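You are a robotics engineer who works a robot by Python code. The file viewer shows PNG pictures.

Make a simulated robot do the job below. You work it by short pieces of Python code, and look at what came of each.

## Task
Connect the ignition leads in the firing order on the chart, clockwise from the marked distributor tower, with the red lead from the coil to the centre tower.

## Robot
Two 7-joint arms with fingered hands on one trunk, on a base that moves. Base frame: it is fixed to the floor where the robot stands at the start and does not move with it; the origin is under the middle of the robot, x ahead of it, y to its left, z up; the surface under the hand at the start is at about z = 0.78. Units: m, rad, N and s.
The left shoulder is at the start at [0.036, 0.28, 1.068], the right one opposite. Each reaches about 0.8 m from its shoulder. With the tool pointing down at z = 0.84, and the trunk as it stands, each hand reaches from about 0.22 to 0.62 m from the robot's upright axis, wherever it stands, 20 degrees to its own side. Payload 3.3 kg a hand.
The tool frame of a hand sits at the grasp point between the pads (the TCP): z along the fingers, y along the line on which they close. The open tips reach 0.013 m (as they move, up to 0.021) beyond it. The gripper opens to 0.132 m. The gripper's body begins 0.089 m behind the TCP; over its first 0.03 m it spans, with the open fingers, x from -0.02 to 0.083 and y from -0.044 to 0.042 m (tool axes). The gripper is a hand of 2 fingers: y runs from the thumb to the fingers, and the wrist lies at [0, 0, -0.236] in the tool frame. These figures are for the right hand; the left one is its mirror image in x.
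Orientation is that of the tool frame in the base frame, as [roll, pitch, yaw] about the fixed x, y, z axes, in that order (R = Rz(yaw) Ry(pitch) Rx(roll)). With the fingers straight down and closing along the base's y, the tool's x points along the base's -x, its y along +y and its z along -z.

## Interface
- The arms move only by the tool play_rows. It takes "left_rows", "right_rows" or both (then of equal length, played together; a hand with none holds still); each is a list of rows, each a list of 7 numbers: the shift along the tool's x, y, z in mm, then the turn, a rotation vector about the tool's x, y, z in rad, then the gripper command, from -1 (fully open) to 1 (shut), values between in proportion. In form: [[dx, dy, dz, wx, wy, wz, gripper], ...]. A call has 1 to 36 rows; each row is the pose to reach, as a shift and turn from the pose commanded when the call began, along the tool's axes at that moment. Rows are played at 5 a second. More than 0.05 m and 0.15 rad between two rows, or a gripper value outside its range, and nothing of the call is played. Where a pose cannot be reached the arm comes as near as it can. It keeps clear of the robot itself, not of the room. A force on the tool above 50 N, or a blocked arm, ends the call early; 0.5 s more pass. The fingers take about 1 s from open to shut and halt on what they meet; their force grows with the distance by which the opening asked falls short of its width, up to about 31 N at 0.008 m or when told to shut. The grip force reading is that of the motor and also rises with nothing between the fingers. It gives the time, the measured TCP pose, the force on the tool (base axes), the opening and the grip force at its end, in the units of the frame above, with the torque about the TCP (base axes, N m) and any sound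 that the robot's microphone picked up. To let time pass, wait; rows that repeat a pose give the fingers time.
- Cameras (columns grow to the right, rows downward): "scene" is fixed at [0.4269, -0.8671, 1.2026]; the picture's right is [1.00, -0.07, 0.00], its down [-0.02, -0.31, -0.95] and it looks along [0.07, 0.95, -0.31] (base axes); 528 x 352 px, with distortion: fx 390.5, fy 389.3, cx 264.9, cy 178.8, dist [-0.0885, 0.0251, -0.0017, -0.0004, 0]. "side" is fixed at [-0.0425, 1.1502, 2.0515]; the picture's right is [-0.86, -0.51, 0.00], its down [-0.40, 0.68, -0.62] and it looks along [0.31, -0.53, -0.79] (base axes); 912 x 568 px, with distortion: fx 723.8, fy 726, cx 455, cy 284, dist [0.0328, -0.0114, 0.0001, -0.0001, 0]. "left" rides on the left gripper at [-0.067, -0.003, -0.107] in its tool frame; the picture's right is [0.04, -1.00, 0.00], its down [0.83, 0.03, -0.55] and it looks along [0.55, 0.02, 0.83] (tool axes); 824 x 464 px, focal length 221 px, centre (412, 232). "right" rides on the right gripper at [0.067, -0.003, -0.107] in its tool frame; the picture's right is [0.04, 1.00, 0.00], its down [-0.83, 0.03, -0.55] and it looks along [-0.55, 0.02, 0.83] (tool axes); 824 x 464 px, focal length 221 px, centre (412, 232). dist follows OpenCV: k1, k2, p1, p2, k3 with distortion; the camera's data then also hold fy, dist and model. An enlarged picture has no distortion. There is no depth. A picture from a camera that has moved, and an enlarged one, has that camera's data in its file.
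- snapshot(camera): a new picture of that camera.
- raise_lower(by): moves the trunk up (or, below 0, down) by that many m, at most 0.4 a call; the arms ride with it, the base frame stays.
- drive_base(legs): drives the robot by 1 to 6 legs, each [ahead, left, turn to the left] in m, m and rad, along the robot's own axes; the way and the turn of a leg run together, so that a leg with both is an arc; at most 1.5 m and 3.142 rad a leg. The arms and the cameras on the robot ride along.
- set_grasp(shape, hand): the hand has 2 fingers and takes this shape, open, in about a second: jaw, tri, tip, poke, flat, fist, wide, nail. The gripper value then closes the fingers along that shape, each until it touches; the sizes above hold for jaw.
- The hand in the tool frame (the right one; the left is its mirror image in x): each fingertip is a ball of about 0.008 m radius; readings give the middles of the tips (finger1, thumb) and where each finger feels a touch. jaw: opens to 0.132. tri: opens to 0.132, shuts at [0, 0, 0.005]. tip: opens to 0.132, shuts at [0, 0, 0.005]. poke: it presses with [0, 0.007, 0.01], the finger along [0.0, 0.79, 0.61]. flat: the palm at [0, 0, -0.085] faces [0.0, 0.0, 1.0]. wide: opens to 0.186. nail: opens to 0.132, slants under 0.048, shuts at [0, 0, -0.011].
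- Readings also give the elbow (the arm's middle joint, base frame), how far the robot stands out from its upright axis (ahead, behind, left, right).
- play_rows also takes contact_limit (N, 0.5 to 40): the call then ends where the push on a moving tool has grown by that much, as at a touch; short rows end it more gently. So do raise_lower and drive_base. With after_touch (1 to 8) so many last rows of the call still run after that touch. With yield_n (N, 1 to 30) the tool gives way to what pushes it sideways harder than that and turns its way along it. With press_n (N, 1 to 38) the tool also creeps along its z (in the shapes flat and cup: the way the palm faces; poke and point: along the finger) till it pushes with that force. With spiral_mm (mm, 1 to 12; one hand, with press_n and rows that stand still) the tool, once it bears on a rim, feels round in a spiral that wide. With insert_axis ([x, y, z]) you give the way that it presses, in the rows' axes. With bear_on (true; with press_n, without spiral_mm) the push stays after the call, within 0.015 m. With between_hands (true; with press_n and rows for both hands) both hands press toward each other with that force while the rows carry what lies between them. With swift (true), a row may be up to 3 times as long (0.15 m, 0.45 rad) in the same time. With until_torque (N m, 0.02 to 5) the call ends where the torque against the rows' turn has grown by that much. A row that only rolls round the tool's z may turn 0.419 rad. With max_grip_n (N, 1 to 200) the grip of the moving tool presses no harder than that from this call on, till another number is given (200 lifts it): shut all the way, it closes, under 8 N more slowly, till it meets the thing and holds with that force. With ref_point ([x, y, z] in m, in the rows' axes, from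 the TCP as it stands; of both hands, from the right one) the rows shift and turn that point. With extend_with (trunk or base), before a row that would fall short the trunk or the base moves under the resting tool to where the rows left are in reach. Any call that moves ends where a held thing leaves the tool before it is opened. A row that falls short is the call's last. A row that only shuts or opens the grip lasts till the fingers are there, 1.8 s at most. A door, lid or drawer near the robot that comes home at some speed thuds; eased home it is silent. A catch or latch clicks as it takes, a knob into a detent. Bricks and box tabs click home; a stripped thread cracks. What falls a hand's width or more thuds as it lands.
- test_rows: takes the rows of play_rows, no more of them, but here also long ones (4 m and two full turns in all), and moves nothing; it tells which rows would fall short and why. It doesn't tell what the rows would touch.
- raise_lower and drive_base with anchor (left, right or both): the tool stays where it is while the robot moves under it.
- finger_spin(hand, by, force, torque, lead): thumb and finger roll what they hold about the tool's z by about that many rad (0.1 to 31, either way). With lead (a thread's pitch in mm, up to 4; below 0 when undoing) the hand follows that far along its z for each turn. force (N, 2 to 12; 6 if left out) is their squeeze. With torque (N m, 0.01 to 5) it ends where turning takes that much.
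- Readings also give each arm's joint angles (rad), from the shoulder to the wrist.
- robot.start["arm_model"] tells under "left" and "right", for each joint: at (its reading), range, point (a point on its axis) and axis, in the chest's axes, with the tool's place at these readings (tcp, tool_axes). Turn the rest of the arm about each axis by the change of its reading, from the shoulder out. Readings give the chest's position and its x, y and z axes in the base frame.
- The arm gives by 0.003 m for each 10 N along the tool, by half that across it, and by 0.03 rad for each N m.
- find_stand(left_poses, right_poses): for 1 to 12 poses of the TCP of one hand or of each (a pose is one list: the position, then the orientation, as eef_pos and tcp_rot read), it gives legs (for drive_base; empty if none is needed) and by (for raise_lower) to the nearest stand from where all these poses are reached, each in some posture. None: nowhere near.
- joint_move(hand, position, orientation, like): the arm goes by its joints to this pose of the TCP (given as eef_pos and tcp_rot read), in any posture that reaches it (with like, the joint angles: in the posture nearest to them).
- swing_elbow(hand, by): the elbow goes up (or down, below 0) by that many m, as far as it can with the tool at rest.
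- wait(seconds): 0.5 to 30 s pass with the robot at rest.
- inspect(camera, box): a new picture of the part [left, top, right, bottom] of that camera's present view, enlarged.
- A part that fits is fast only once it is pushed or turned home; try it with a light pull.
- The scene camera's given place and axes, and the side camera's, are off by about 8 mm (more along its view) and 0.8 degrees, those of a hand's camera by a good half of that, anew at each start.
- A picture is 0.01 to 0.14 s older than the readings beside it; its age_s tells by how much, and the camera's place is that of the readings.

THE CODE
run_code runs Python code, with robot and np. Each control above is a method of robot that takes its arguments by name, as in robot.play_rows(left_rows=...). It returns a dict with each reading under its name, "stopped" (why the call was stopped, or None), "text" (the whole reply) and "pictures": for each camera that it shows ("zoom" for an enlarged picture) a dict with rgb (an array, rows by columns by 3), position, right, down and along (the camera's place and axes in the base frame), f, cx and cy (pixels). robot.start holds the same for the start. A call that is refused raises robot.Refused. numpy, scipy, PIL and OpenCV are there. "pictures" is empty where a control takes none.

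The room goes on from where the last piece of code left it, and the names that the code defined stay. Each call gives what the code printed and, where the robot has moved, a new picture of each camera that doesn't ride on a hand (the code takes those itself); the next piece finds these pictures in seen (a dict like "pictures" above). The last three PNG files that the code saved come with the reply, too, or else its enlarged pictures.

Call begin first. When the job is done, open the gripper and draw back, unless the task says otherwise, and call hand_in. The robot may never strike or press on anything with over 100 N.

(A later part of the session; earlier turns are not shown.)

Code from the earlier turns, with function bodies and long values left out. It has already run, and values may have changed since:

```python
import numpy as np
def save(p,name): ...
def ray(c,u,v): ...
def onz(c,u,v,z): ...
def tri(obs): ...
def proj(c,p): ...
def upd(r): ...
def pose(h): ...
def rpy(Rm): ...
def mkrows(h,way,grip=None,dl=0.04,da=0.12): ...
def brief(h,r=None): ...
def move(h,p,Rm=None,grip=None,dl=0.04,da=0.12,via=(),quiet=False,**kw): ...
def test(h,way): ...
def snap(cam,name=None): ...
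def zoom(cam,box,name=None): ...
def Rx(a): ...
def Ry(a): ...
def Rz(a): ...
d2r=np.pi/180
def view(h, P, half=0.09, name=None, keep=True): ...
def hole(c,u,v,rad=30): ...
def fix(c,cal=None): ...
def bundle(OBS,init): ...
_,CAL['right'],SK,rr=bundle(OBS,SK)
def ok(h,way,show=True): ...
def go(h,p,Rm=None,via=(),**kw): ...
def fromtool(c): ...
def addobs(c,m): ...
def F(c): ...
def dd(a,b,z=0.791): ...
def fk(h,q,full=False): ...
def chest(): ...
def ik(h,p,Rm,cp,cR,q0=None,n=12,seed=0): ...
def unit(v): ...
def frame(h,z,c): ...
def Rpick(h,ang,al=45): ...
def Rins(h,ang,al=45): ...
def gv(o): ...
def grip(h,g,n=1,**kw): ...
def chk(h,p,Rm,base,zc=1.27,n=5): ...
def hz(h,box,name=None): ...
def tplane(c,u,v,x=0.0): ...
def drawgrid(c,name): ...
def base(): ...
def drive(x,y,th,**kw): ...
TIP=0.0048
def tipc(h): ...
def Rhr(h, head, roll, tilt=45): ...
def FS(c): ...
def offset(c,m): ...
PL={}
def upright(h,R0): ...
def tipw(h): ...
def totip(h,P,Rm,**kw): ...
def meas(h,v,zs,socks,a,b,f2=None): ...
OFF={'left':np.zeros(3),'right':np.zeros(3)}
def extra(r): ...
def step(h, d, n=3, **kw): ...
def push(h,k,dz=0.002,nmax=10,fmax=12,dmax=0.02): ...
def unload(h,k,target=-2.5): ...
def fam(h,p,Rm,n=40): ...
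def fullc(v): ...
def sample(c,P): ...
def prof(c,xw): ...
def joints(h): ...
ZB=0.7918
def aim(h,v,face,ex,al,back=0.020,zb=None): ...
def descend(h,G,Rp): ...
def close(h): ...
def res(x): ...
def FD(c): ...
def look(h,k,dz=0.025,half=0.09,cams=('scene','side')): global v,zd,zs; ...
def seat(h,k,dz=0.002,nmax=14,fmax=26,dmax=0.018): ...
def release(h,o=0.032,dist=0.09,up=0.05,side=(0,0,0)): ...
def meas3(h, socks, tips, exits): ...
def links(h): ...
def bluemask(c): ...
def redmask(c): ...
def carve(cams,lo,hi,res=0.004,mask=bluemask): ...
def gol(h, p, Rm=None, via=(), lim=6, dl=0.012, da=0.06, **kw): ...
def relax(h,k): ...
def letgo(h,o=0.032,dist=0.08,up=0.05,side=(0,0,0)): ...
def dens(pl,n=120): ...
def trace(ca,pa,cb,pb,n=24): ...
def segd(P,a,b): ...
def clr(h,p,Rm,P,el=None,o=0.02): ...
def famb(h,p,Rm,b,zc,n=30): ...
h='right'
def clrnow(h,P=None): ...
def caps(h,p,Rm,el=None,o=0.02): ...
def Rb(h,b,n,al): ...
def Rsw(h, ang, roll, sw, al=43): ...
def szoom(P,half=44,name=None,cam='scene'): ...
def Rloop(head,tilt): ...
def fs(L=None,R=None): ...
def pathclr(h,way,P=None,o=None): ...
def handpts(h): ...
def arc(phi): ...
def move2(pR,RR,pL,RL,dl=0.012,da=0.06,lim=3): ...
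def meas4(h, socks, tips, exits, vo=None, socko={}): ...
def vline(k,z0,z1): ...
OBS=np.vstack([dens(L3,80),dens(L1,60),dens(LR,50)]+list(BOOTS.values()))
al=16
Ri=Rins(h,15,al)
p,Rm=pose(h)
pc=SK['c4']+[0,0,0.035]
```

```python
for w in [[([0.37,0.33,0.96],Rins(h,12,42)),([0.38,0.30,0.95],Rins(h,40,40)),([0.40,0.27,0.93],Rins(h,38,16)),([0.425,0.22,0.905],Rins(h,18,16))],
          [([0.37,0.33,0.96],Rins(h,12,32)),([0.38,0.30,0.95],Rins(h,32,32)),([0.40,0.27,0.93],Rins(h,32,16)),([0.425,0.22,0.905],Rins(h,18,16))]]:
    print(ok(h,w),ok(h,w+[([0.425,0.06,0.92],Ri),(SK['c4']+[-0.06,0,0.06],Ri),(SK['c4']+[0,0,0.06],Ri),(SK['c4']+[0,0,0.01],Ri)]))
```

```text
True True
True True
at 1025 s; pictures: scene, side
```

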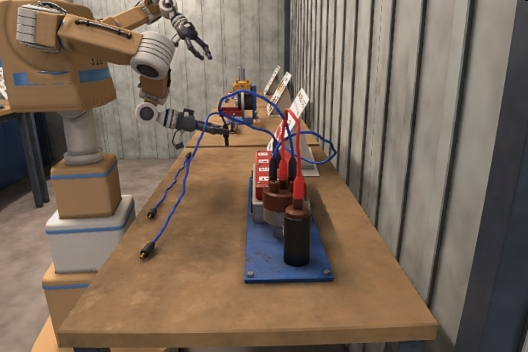

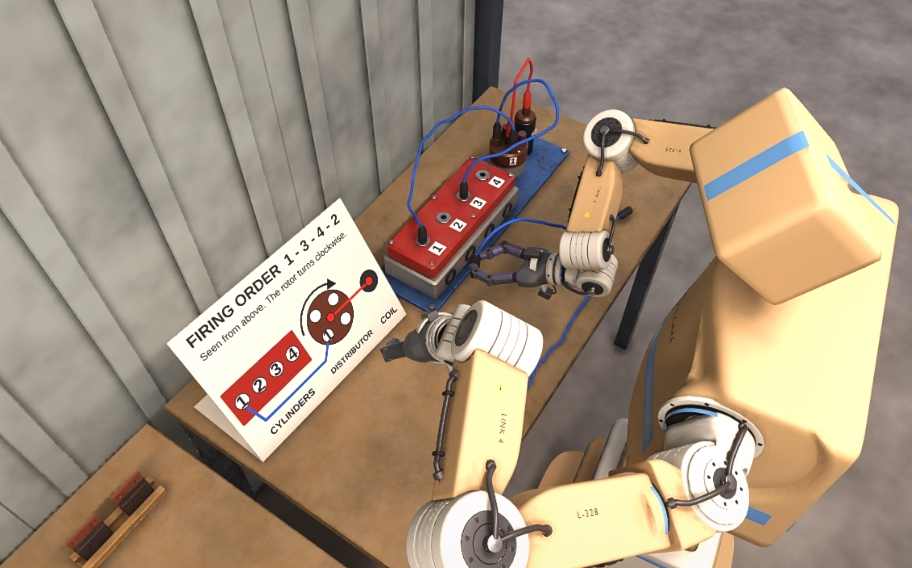

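```python
pathclr(h,w)
for q,Rq in w: gol(h,q,Rq,lim=4,dl=0.02,da=0.12); joints(h)
v=view(h,tipc(h),0.14,'a0.png',keep=False)
zs=szoom(np.array([0.38,0.05,0.93]),120,'a1.png'); zd=szoom(np.array([0.4,0.05,0.95]),170,'a2.png',cam='side')
```

```text
path clearance [(0.145, 'ttip'), (0.135, 'ttip'), (0.12, 'ttip'), (0.103, 'tmid')]
right t 1026.1 pos [0.3709, 0.3291, 0.9597] rot [3.137, 1.012, -2.941] F [-0.4, -0.3, -0.2] T [0.03, 0.01, -0.02] open 0.0146 gf 30.9 stop None
right [1.662, 0.246, -2.262, 2.087, -1.052, -1.253, 1.709] elbow [0.2275, 0.147, 1.2737]
right t 1029.8 pos [0.3809, 0.3003, 0.9496] rot [3.141, 1.013, -2.58] F [0.2, 0.1, -0.9] T [0.03, -0.03, -0.02] open 0.0146 gf 30.6 stop None
right [0.993, 0.981, -1.604, 2.072, 0.014, -0.691, -0.26] elbow [0.1091, -0.0415, 1.1656]
right t 1032.0 pos [0.4002, 0.2697, 0.9292] rot [3.126, 1.291, -2.595] F [0.3, -0.5, -0.5] T [0.02, 0.02, -0.01] open 0.0146 gf 30.7 stop None
right [0.735, 0.965, -1.639, 1.824, 0.571, -0.291, -0.569] elbow [0.0786, -0.0407, 1.1247]
right t 1035.1 pos [0.4224, 0.2193, 0.9057] rot [3.136, 1.287, -2.837] F [-0.4, 0.0, -0.6] T [0.01, 0.0, -0.04] open 0.0148 gf 31.3 stop None
right [0.637, 0.892, -1.585, 1.719, 0.735, -0.44, -0.585] elbow [0.0733, -0.0282, 1.1022]
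at 1035 s; pictures: scene, side, a0.png, a1.png, a2.png
```

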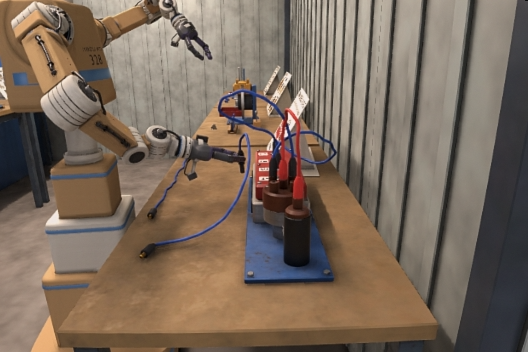

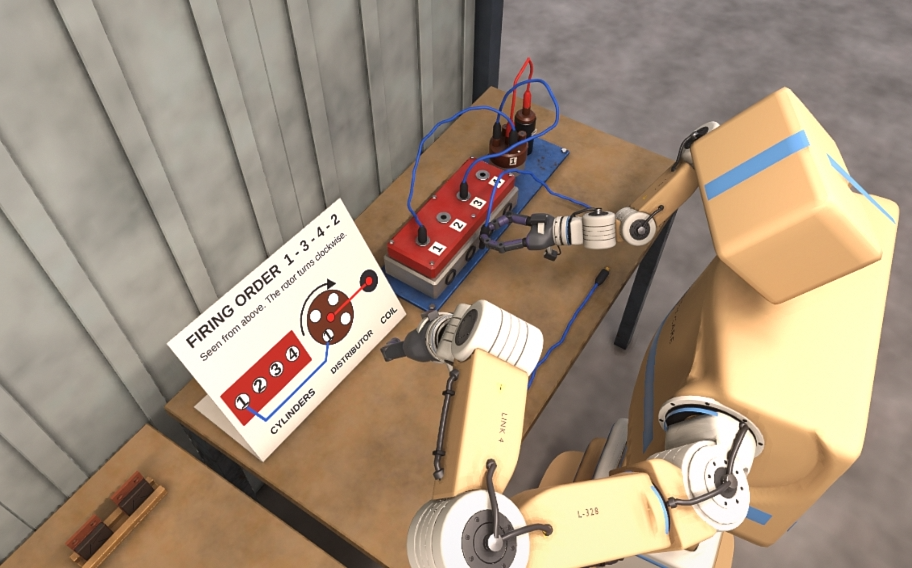

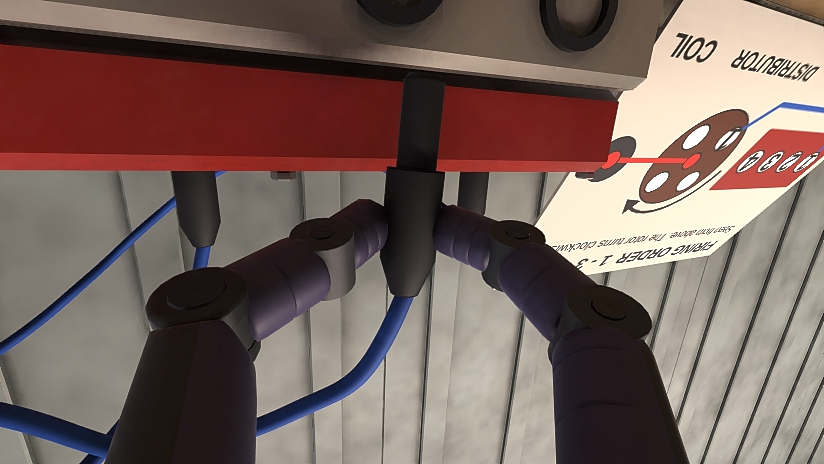

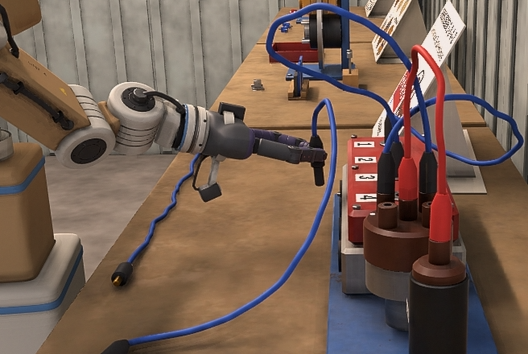

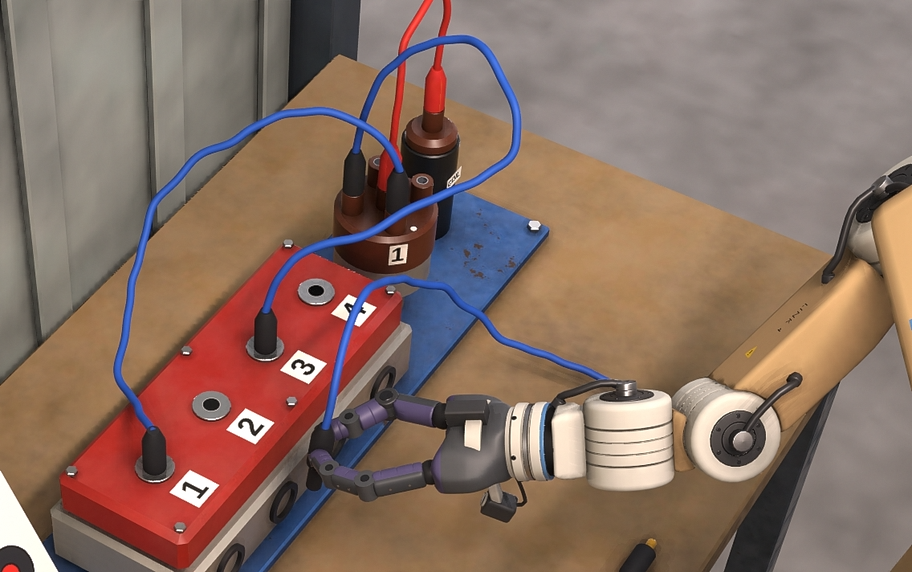

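```python
gol(h,[0.41,0.13,0.90],Rins(h,10,al),lim=3,dl=0.015); joints(h)
gol(h,[0.415,0.05,0.905],Rins(h,8,al),lim=3,dl=0.015); clrnow(h)
zs=szoom(np.array([0.38,0.0,0.93]),120,'a1.png'); zd=szoom(np.array([0.42,0.0,0.95]),170,'a2.png',cam='side')
```

```text
right t 1039.2 pos [0.4113, 0.1299, 0.9] rot [3.139, 1.294, -2.969] F [0.5, 0.1, -0.7] T [0.06, 0.0, 0.01] open 0.0146 gf 31.2 stop None
right [0.539, 1.025, -1.552, 1.709, 0.827, -0.4, -0.518] elbow [0.0447, -0.0551, 1.1134]
right t 1043.0 pos [0.4147, 0.0496, 0.9063] rot [-3.13, 1.294, -2.986] F [0.3, -0.4, 0.6] T [0.02, 0.0, 0.0] open 0.0145 gf 31.6 stop None
clear {'ftip': 0.116, 'fmid': 0.114, 'fprox': 0.123, 'ttip': 0.092, 'tmid': 0.091, 'tprox': 0.106, 'palm': 0.122, 'cam': 0.195, 'wr': 0.12, 'fore': 0.159}
right [0.552, 1.161, -1.562, 1.616, 0.782, -0.278, -0.337] elbow [0.0342, -0.0773, 1.1462]
at 1043 s; pictures: scene, side, a1.png, a2.png
```

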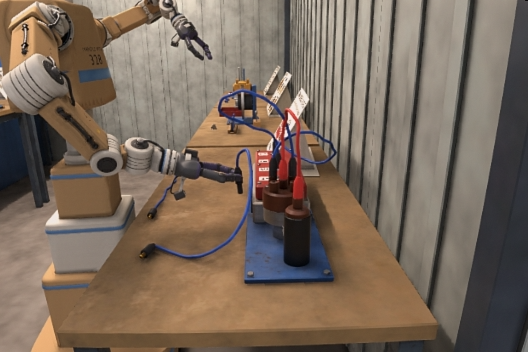

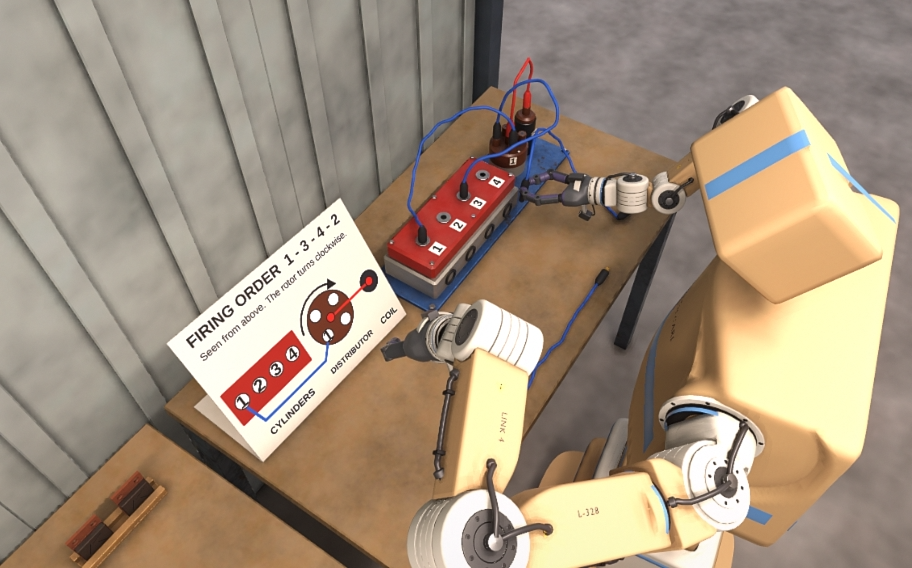

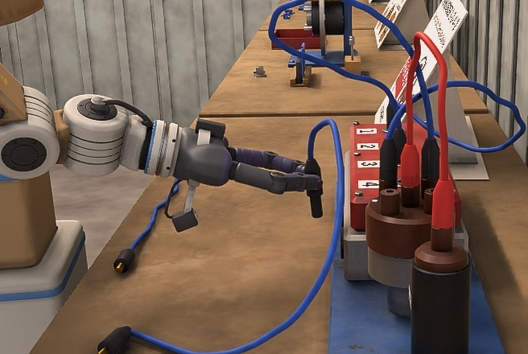

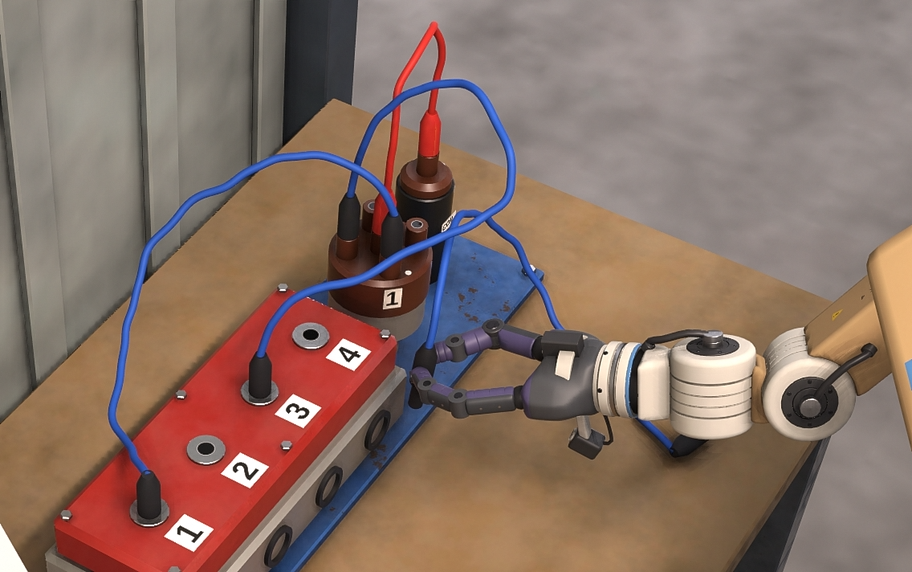

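```python
Ri=Rins(h,12,al)
tgt=SK['c4']+OFF[h]+[0,0,0.012]
pf=tgt-Ri@PL[h]['tip']; print(pf)
w=[([0.43,0.055,pf[2]],Rins(h,8,al)),([0.48,0.058,pf[2]],Rins(h,10,al)),(pf,Ri)]; pathclr(h,w)
for q,Rq in w: gol(h,q,Rq,lim=2.5,dl=0.008)
clrnow(h)
look(h,'c4',dz=0.03,half=0.10)
```

```text
[0.5207 0.0563 0.9563]
path clearance [(0.062, 'fmid'), (0.039, 'ftip'), (0.015, 'wr')]
right t 1045.5 pos [0.4303, 0.057, 0.9547] rot [-3.127, 1.293, -2.988] F [-0.1, 0.1, 0.2] T [0.04, 0.0, 0.01] open 0.0145 gf 31.1 stop None
right t 1048.1 pos [0.4807, 0.0572, 0.9571] rot [3.133, 1.287, -2.984] F [0.5, 1.0, 0.3] T [0.01, 0.01, -0.04] open 0.0145 gf 31.0 stop None
right t 1050.2 pos [0.521, 0.0557, 0.9571] rot [-3.128, 1.295, -2.918] F [-0.3, 0.3, -1.1] T [0.03, 0.01, 0.02] open 0.0146 gf 30.8 stop None
clear {'ftip': 0.019, 'fmid': 0.017, 'fprox': 0.026, 'ttip': 0.054, 'tmid': 0.021, 'tprox': 0.02, 'palm': 0.027, 'cam': 0.087, 'wr': 0.015, 'fore': 0.041}
right [0.801, 1.075, -1.419, 1.384, 0.361, -0.141, -0.215] elbow [0.0735, -0.0587, 1.1558]
hand: hole [417.4496  78.5523] tip [409.8457 146.0154]
scene: hole [287.1272 235.227 ] tip [288.7853 206.5862]
side: hole [447.5848 349.8558] tip [448.6748 323.6639]
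at 1050 s; pictures: scene, side, a0.png, a1.png, a2.png
```

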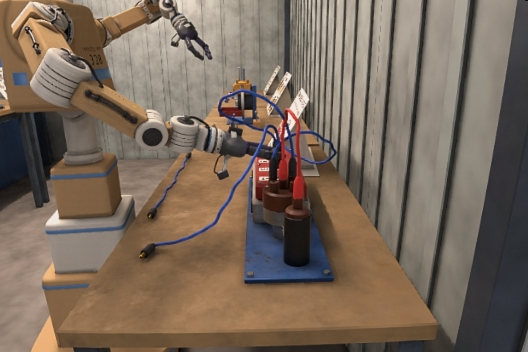

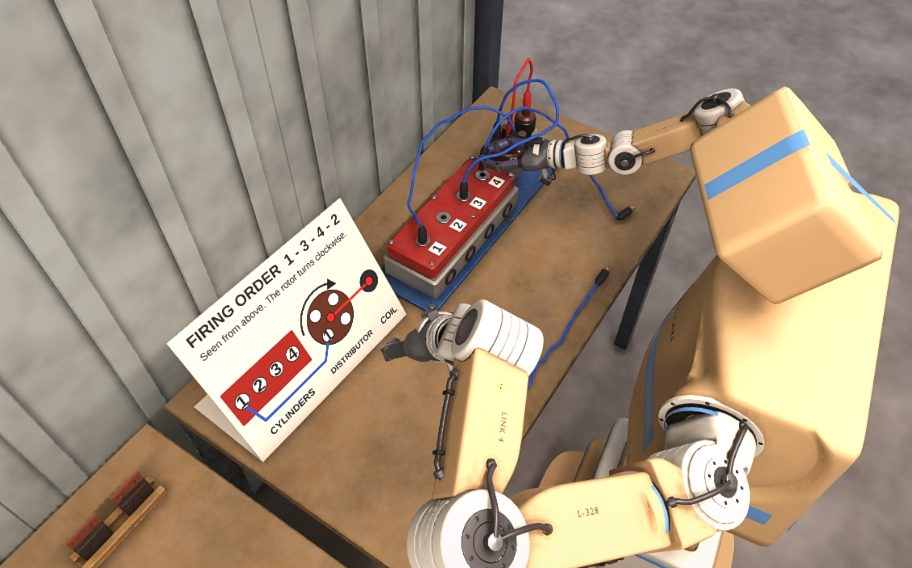

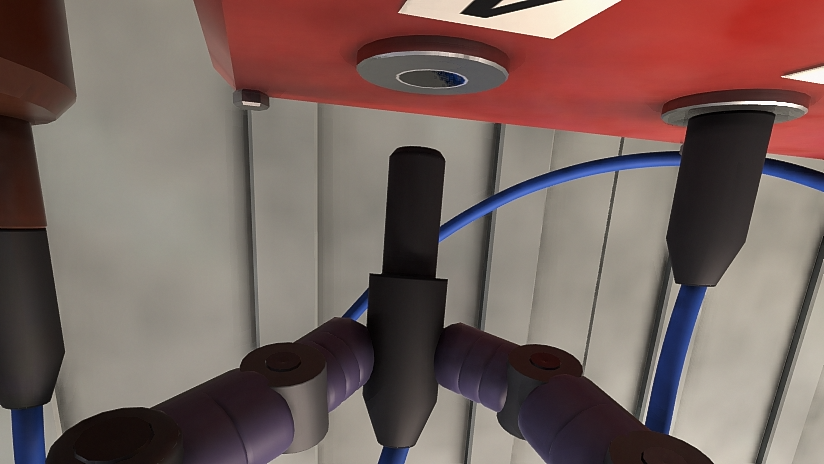

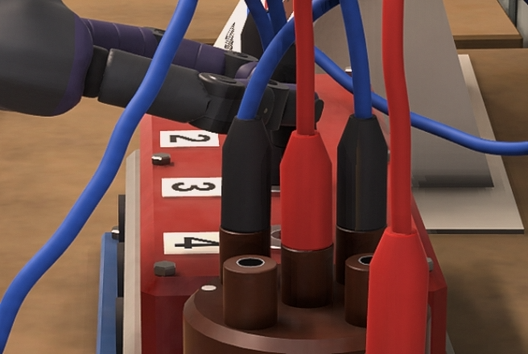

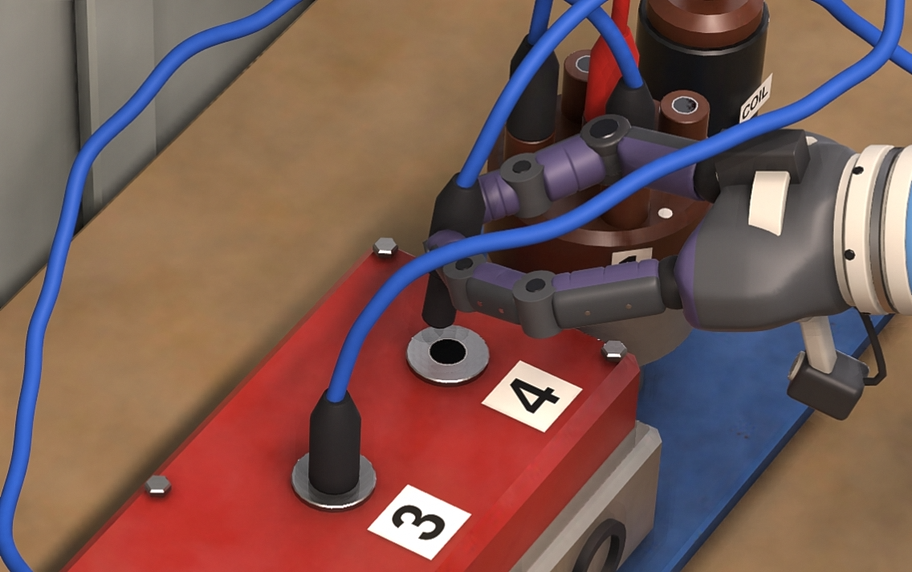

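```python
tp=meas4(h,{'c4':(431,78)},dict(h=(417,151),d=(438,317)),dict(h=(395,444),d=(465,181)))
Ri=upright(h,pose(h)[1]); print(Ri[:,2],Ri[:,1])
pf=SK['c4']+OFF[h]+[0,0,0.004]-Ri@PL[h]['tip']; pathclr(h,[(pf,Ri)])
gol(h,pf,Ri,lim=3,dl=0.004,da=0.03)
look(h,'c4',dz=0.03,half=0.10,cams=('side',))
```

```text
off [ 0.0027  0.0009 -0.0018] other [-0.0031  0.0006 -0.0006] tip [0.5275 0.0583 0.91  ] axis [ 0.0992  0.0461 -0.994 ] len 0.0695 res [-0.1  0.9 -0.1  0.  -0.   0.   0.  -0.1 -0.1  0.1 -0.   0.3 -0.   0.  -0.   0. ] 
 tool {'tip': array([0.0444, 0.0017, 0.0227]), 'ax': array([0.9273, 0.028 , 0.3732])} al 21.92251137774905
[ 0.9091  0.1852 -0.3732] [-0.2105  0.9772 -0.028 ]
path clearance [(0.007, 'wr')]
right t 1051.5 pos [0.5195, 0.0604, 0.9478] rot [-3.073, 1.187, -2.865] F [0.0, 0.2, -0.4] T [0.01, 0.0, -0.02] open 0.0146 gf 31.0 stop None
hand: hole [412.8539  86.5202] tip [420.4974 103.3279]
side: hole [447.5848 349.8558] tip [448.3719 347.0218]
at 1052 s; pictures: scene, side, a0.png, a2.png
```

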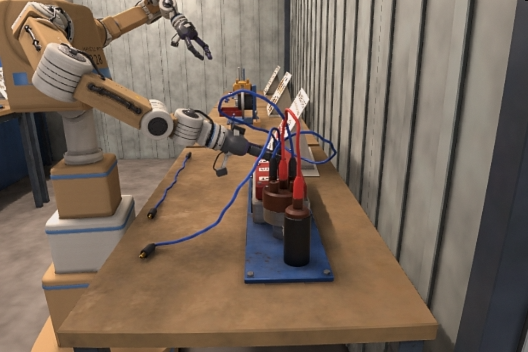

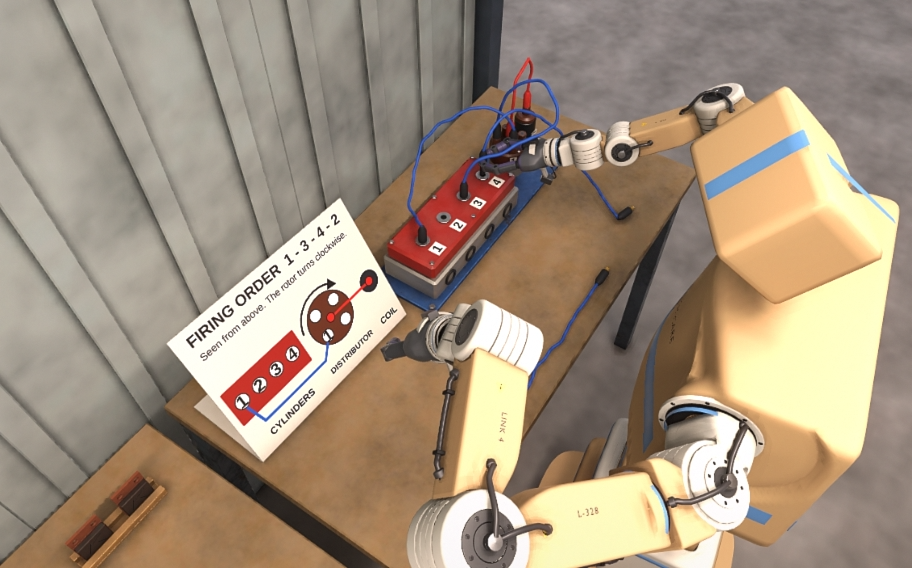

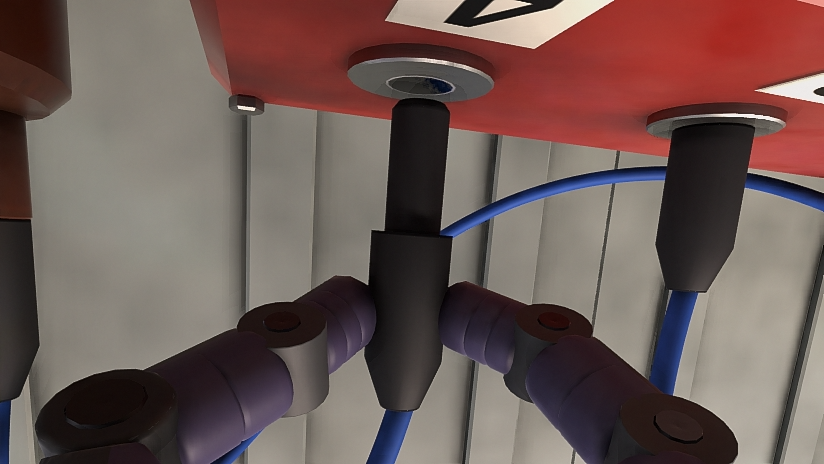

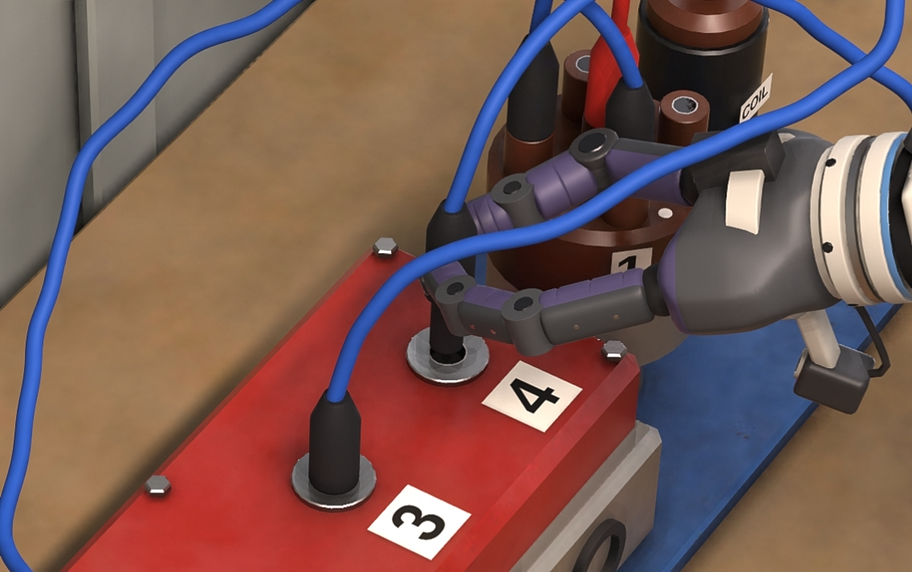

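```python
r=push(h,'c4',0.002,7,6,0.008)
d=SK['c4']+OFF[h]-tipw(h)
if d[2]>0.006:
    s=seat(h,'c4',dz=0.0025,nmax=18,dmax=0.032); print('snapped',s)
    if s: relax(h,'c4')
look(h,'c4',dz=0.03,half=0.10,cams=('side',))
```

```text
[ 0.4  0.  -1.2] [-0.17 -0.41  0.24] 0.0146 None []
[ 0.8 -0.5  0.8] [-0.19 -0.25 -0.27] 0.0146 None []
[ 0.9 -0.6  2. ] [ 0.11  0.17 -0.32] 0.0146 None []
[0.2 1.1 4.6] [ 0.41  0.1  -0.75] 0.0146 None []
[1.9 0.  7.6] [-0.18 -0.87 -0.04] 0.0146 None []
[2.1 0.4 8.2] [-0.08 -2.07  0.66] 0.0146 None []
[ 2.2 -0.2 10.8] [ 0.03 -2.37  2.96] 0.0145 None []
[ 0.8 -1.1 10.8] [-0.16 -1.81  4.57] 0.0146 None []
[ 2.2 -1.2 14.9] [ 0.45 -2.13  4.29] 0.0146 None []
[ 0.8 -1.6 17.6] [ 0.57 -2.25  3.95] 0.0146 None []
[ 0.9 -1.8 17.8] [-0.33 -3.18  6.51] 0.0146 None []
[ 0.5 -1.3 18. ] [-0.23 -3.09  8.82] 0.0154 None []
[ 1.1 -1.  20.6] [-1.03 -2.54 11.09] 0.0149 None []
[ 0.4 -0.2 23.9] [-0.51 -2.14 11.41] 0.0148 None []
[ 0.9 -1.6 25.1] [-0.85 -3.69 10.68] 0.0147 None []
[ 0.6 -1.2 28.1] [-1.19 -3.1  11.07] 0.0147 None ['heard: snap']
[ 1.  -1.3 30.1] [-1.11 -3.   12.99] 0.0147 None []
snapped True
[ 1.3 -1.4 29.9] [-0.99, -3.42, 9.84] []
[ 1.5 -1.5 29.8] [0.62, -3.64, 6.5] []
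[ 1.7 -1.5 29.7] [-0.11, -3.38, 3.68] []
[ 1.7 -1.1 28.9] [1.97, -3.3, 1.05] []
hand: hole [416.5383 108.8459] tip [433.3798 -33.0664]
side: hole [447.5848 349.8558] tip [447.2313 407.3652]
at 1067 s; pictures: scene, side, a0.png, a2.png
```

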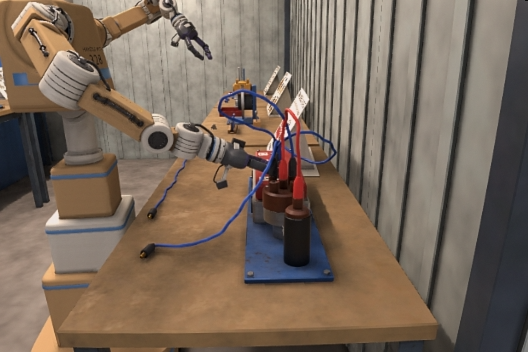

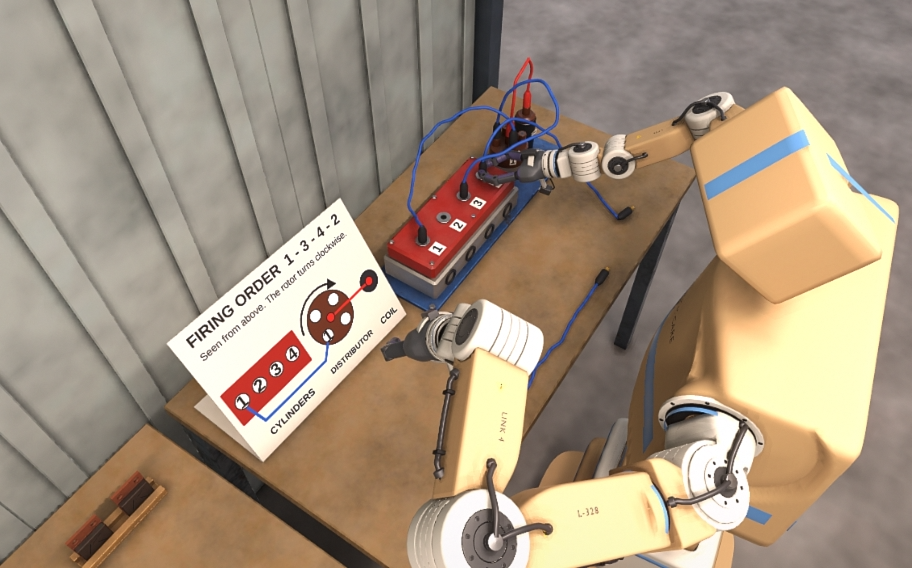

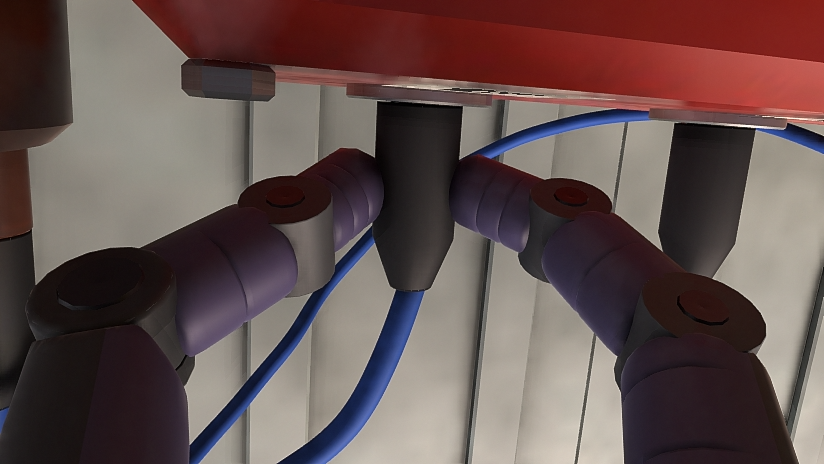

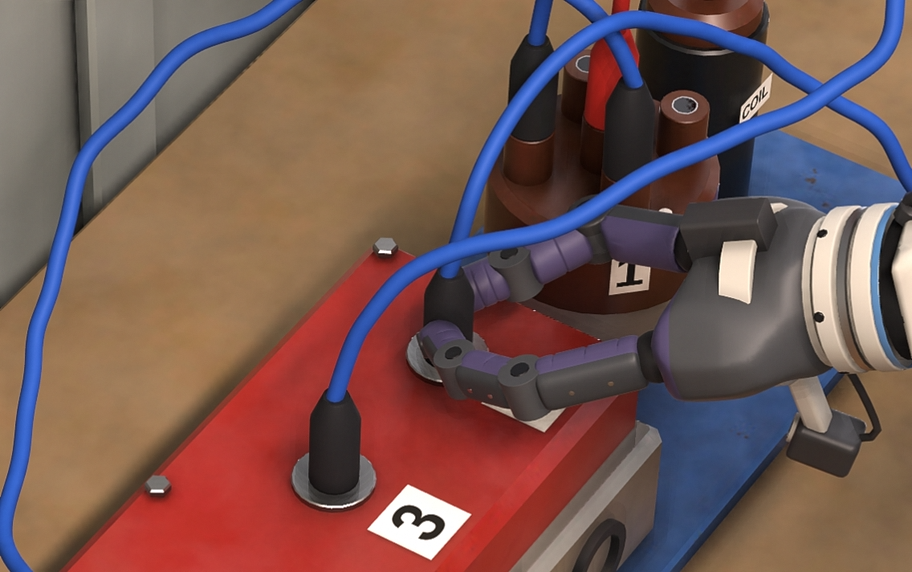

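```python
grip(h,gv(0.030),2)
p,Rm=pose(h)
w=[(p+[-0.03,-0.004,0.008],Rm),(p+[-0.10,0.005,0.008],Rm),(p+[-0.16,0.03,0.008],Rm)]; pathclr(h,w)
for q,Rq in w: gol(h,q,Rq,lim=3,dl=0.01)
joints(h)
zs=szoom(np.array([0.38,-0.03,0.91]),130,'a1.png'); zd=szoom(np.array([0.40,-0.03,0.92]),150,'a2.png',cam='side')
v=view(h,[0.5,0.0,0.96],0.22,'a0.png',keep=False)
```

```text
right t 1069.3 pos [0.519, 0.0597, 0.9157] rot [-3.072, 1.187, -2.865] F [0.3, 0.3, 0.0] T [0.0, -0.01, 0.0] open 0.0319 gf 0.1 stop None
  tips [[-0.0008, 0.0225, 0.0051], [-0.0003, -0.0242, 0.0041]]
path clearance [(0.024, 'tprox'), (0.035, 'tmid'), (0.088, 'tmid')]
right t 1071.1 pos [0.4891, 0.0576, 0.9255] rot [-3.072, 1.187, -2.863] F [0.0, 0.0, 0.1] T [0.0, -0.02, -0.01] open 0.0321 gf 0.0 stop None
right t 1074.3 pos [0.4192, 0.0628, 0.9232] rot [-3.072, 1.187, -2.863] F [-0.2, 0.1, -0.5] T [-0.02, -0.01, 0.03] open 0.0321 gf 0.1 stop None
right t 1077.3 pos [0.358, 0.0905, 0.9233] rot [-3.072, 1.187, -2.863] F [-0.6, -0.3, -0.1] T [-0.01, -0.04, 0.01] open 0.0321 gf 0.1 stop None
right [0.506, 1.306, -1.564, 1.972, 0.752, -0.403, -0.513] elbow [0.0085, -0.0959, 1.1764]
at 1077 s; pictures: scene, side, a1.png, a2.png, a0.png
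```

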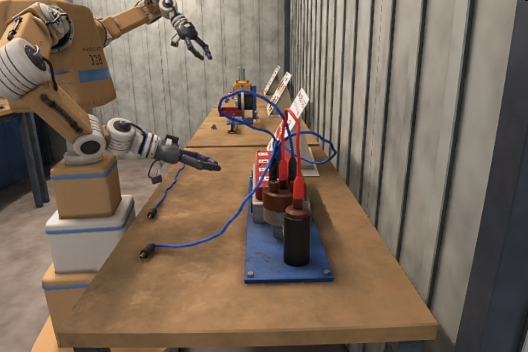

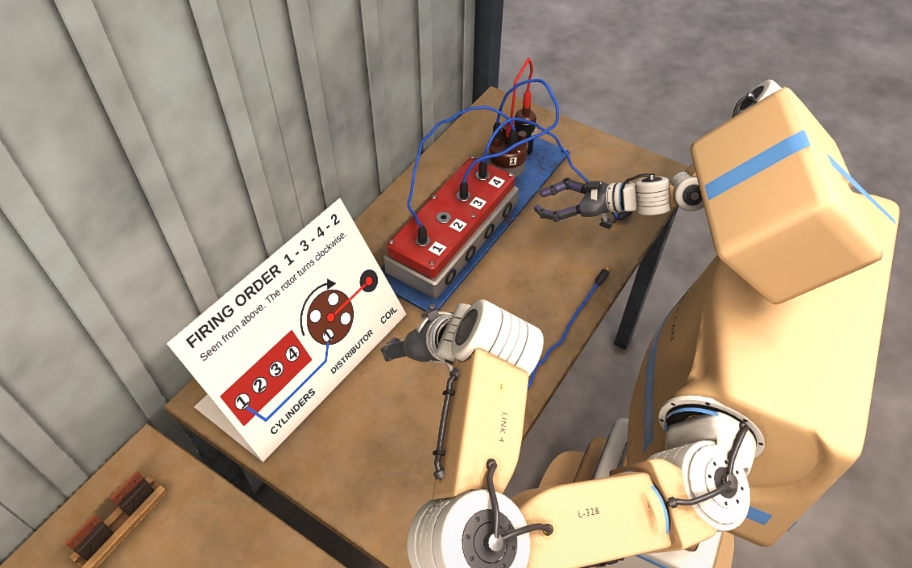

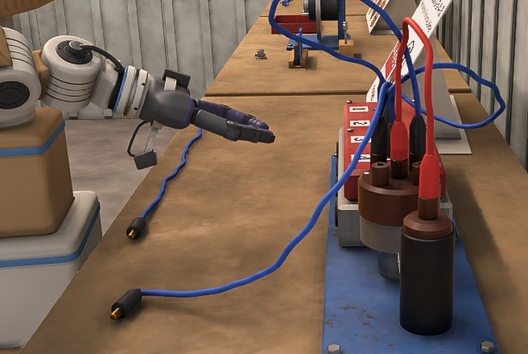

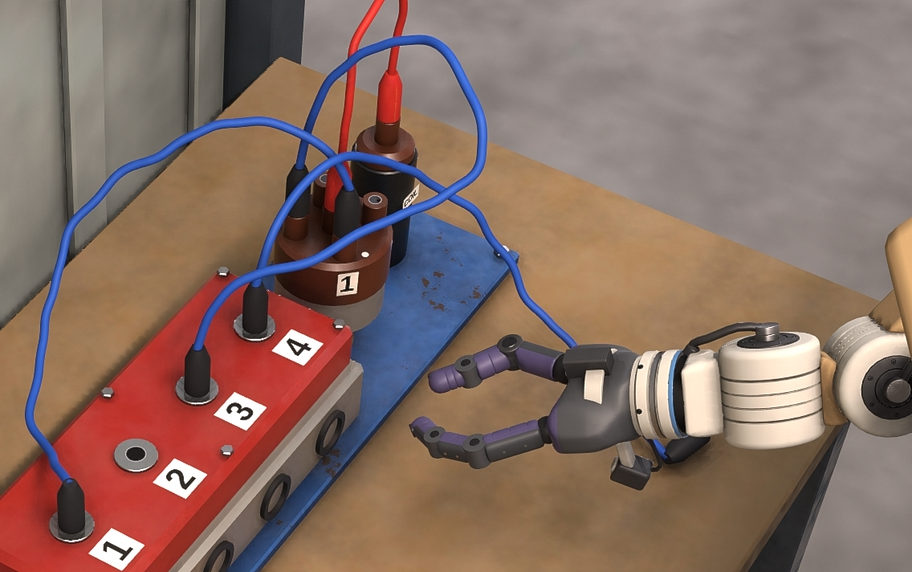

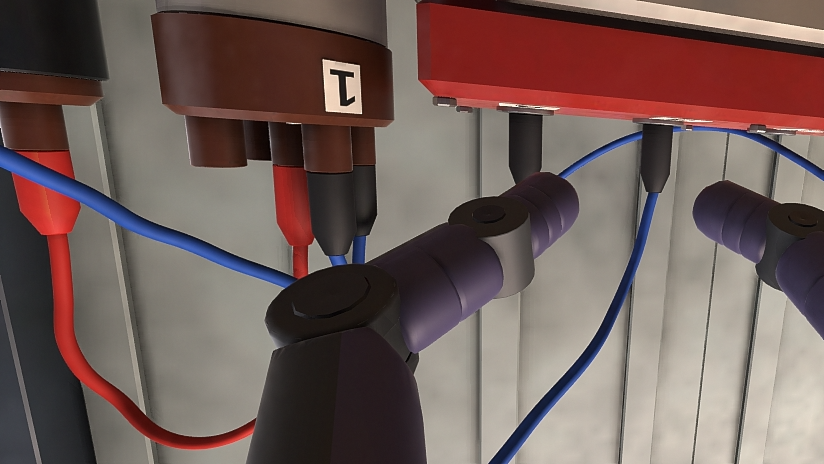

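```python
fs_,fd_=FS(zs),FD(zd)
A=onz(fs_,119,311,ZB); B=onz(fs_,139,294,ZB); print(A,B,np.degrees(np.arctan2(*(A-B)[1::-1])))
G=(A+B)/2
for a_ in [30,40]:
    Rp=Rpick(h,-110,a_)
    for b in [(-0.11,0.445,5),(-0.11,0.35,5),(-0.11,0.3,20),(-0.13,0.25,-10),(-0.1,0.25,45)]:
        c=chk(h,G-Rp[:,2]*TIP,Rp,b,1.265,n=8); print(a_,b,c,clr(h,G,Rp,OBS,c[2])['fore'] if c else None)
w=[([0.30,0.0,0.95],Rins(h,40,40)),([0.27,-0.08,0.93],Rins(h,65,70)),(G+[0,0,0.10],Rpick(h,-110,10)),(G+[0,0,0.06],Rpick(h,-110,35)),(G,Rpick(h,-110,35))]
print(ok(h,w))
```

```text
[ 0.2145 -0.1191  0.7918] [ 0.2282 -0.0833  0.7918] -110.8868463116976
30 (-0.11, 0.445, 5) ('0.22', array([ 1.08, -0.18,  1.68,  1.4 ,  0.93, -0.04,  0.91]), array([0.19, 0.21, 1.12])) 0.084
30 (-0.11, 0.35, 5) ('0.10', array([ 1.34,  0.68, -2.12,  1.45, -1.36, -0.26, -0.26]), array([ 0.18, -0.07,  1.19])) 0.084
30 (-0.11, 0.3, 20) ('0.09', array([ 1.28,  0.94, -2.13,  1.8 , -1.38, -0.33,  0.1 ]), array([ 0.25, -0.1 ,  1.19])) 0.072
30 (-0.13, 0.25, -10) ('0.09', array([ 0.56,  0.05, -0.41,  1.1 , -0.65, -1.92, -2.02]), array([ 0.02, -0.06,  1.03])) 0.085
30 (-0.1, 0.25, 45) ('0.21', array([ 0.91, -0.19,  2.07,  2.16,  0.98, -0.5 ,  0.93]), array([0.25, 0.25, 1.08])) 0.081
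40 (-0.11, 0.445, 5) ('0.16', array([ 0.9 , -0.24,  1.42,  1.28,  1.02,  0.03,  1.18]), array([0.16, 0.23, 1.09])) 0.088
40 (-0.11, 0.35, 5) ('0.04', array([ 1.31,  0.46, -2.25,  1.26, -1.43, -0.17, -0.19]), array([ 0.2 , -0.01,  1.18])) 0.079
40 (-0.11, 0.3, 20) ('0.06', array([ 1.29,  0.7 , -2.27,  1.65, -1.41, -0.19,  0.19]), array([ 0.27, -0.04,  1.18])) 0.052
40 (-0.13, 0.25, -10) ('0.14', array([ 0.77, -0.26, -0.92,  0.32,  1.17, -1.62,  2.86]), array([0.06, 0.03, 1.08])) 0.088
40 (-0.1, 0.25, 45) ('0.10', array([ 0.88,  1.15, -2.01,  2.02, -1.37, -0.39,  0.56]), array([ 0.37, -0.04,  1.16])) -0.009
True
at 1077 s; pictures: scene, side
```

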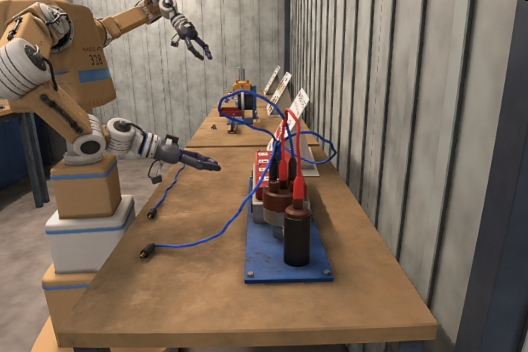

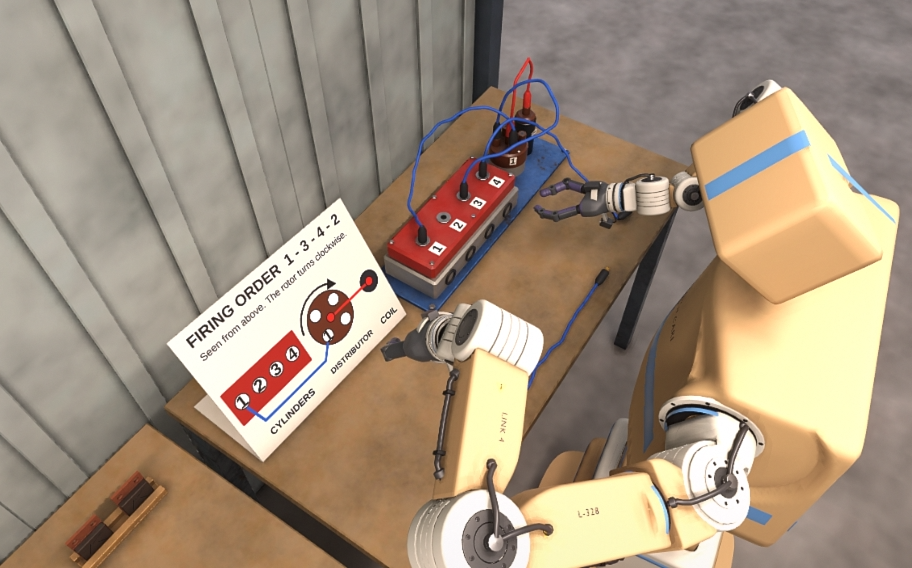

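```python
pathclr(h,w[:4])
for q,Rq in w[:4]: gol(h,q,Rq,lim=4,dl=0.02,da=0.1); clrnow(h)
v=view(h,G,0.10,'a0.png',keep=False)
```

```text
path clearance [(0.119, 'tmid'), (0.132, 'tmid'), (0.124, 'wr'), (0.076, 'wr')]
right t 1082.2 pos [0.3004, 0.0005, 0.9503] rot [3.137, 0.872, -2.455] F [-0.6, 0.0, 0.7] T [0.01, -0.03, 0.02] open 0.0321 gf 0.0 stop None
clear {'ftip': 0.146, 'fmid': 0.148, 'fprox': 0.158, 'ttip': 0.134, 'tmid': 0.132, 'tprox': 0.135, 'palm': 0.141, 'cam': 0.212, 'wr': 0.148, 'fore': 0.195}
right [0.654, 1.707, -1.351, 1.765, -0.072, 0.396, -0.38] elbow [-0.0417, -0.1236, 1.2799]
right t 1086.2 pos [0.2702, -0.081, 0.9293] rot [3.141, 0.351, -2.002] F [0.6, 0.5, 0.6] T [-0.01, 0.0, 0.02] open 0.0321 gf 0.0 stop None
clear {'ftip': 0.211, 'fmid': 0.206, 'fprox': 0.187, 'ttip': 0.19, 'tmid': 0.174, 'tprox': 0.168, 'palm': 0.156, 'cam': 0.23, 'wr': 0.147, 'fore': 0.164}
right [1.04, 1.382, -1.073, 1.182, -1.395, 0.262, -1.271] elbow [0.0352, -0.1009, 1.2391]
right t 1089.3 pos [0.2206, -0.1021, 0.8918] rot [-3.137, -0.176, -1.926] F [-0.2, -0.4, -0.5] T [-0.01, -0.04, -0.01] open 0.0321 gf 0.0 stop None
clear {'ftip': 0.275, 'fmid': 0.26, 'fprox': 0.219, 'ttip': 0.245, 'tmid': 0.214, 'tprox': 0.19, 'palm': 0.167, 'cam': 0.222, 'wr': 0.125, 'fore': 0.11}
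right [1.187, 1.335, -1.382, 1.56, -1.477, -0.23, -0.908] elbow [0.0529, -0.1008, 1.2344]
right t 1091.4 pos [0.2214, -0.1002, 0.8516] rot [3.134, -0.615, -1.911] F [-0.2, 0.3, -0.7] T [0.04, -0.06, 0.01] open 0.0321 gf 0.1 stop None
clear {'ftip': 0.298, 'fmid': 0.277, 'fprox': 0.227, 'ttip': 0.248, 'tmid': 0.219, 'tprox': 0.199, 'palm': 0.171, 'cam': 0.187, 'wr': 0.075, 'fore': 0.06}
right [1.412, 0.895, -2.053, 1.405, -1.478, -0.339, -0.513] elbow [0.1484, -0.0222, 1.2211]
at 1091 s; pictures: scene, side, a0.png
```

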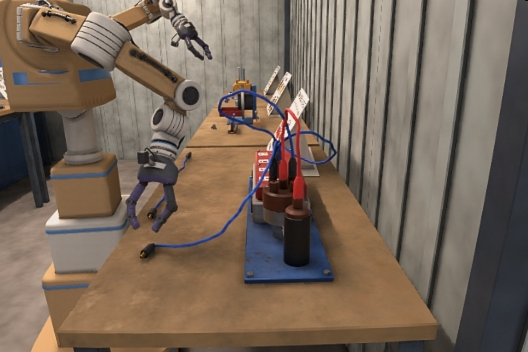

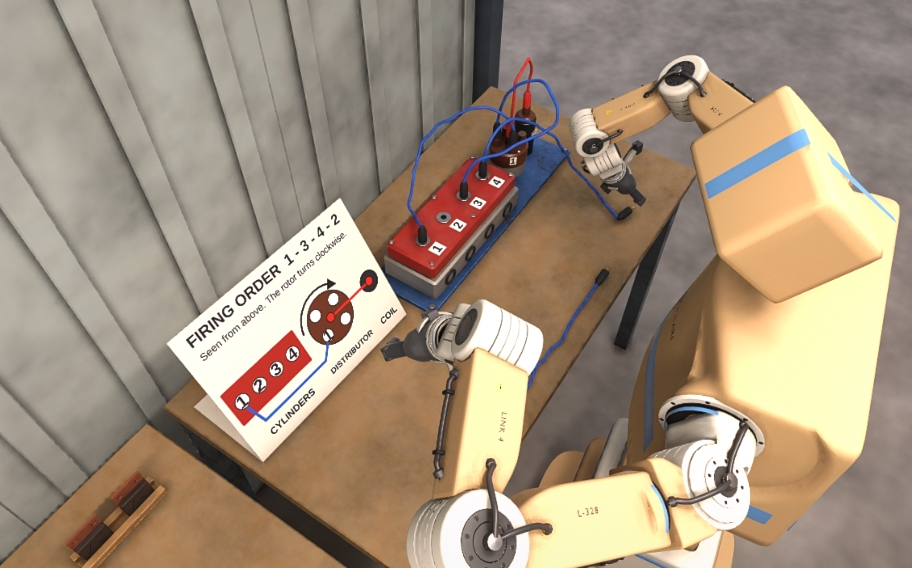

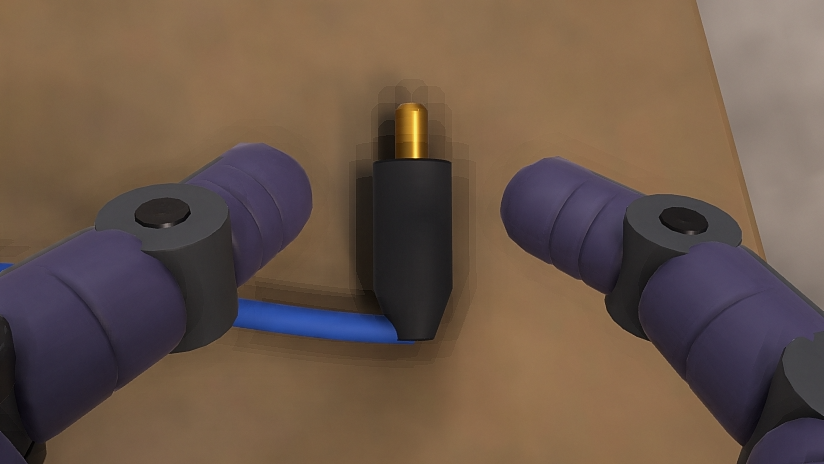

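```python
al=35
G,Rp=aim(h,v,(412,163),(415,337),al,back=0.021)
v=descend(h,G,Rp); joints(h)
close(h)
v=view(h,tipc(h),0.07,'a0.png',keep=False)
PL[h]=dict(tip=np.array([0.035*np.cos(al*d2r),0,0.0048+0.035*np.sin(al*d2r)]),ax=np.array([np.cos(al*d2r),0,np.sin(al*d2r)]))
```

```text
face [ 0.2136 -0.1163  0.7918] exit [ 0.2251 -0.0773  0.7918] len 0.040670761824435575 heading -106.47360144380552
right t 1092.6 pos [0.222, -0.0933, 0.8091] rot [-3.139, -0.608, -1.859] F [-0.1, -0.4, 0.6] T [0.0, 0.02, -0.04] open 0.0321 gf 0.1 stop None
right t 1095.0 pos [0.2203, -0.0934, 0.7941] rot [-3.139, -0.608, -1.857] F [-0.2, -0.2, 1.2] T [0.01, -0.01, 0.01] open 0.0253 gf 8.6 stop stopped in row 9 (right hand): the force on the tool changed by as much as was asked; the commanded pose now lies on the row's line, as far along as the tool got
tipc [ 0.2195 -0.096   0.7902] err [ 0.0265  0.1672 -1.6398]
right [1.316, 0.803, -2.178, 1.319, -1.267, -0.342, -0.531] elbow [0.1597, -0.0012, 1.1907]
right t 1097.3 pos [0.22, -0.0935, 0.7949] rot [-3.139, -0.608, -1.857] F [-0.4, 0.5, 0.8] T [-0.03, 0.03, 0.02] open 0.0192 gf 1.9 stop None
  tips [[0.0003, 0.0145, 0.0043], [-0.0004, -0.0153, 0.0043]]
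right t 1098.2 pos [0.22, -0.0935, 0.7948] rot [-3.139, -0.608, -1.857] F [0.6, 0.3, 0.1] T [-0.02, 0.01, 0.0] open 0.0183 gf 31.0 stop None
  tips [[-0.0002, 0.0134, 0.0034], [0.0004, -0.0138, 0.0034]]
[[-0.0003, 0.0099, 0.0033], [0.0, -0.0087, 0.0022]]
at 1098 s; pictures: scene, side, a0.png
```

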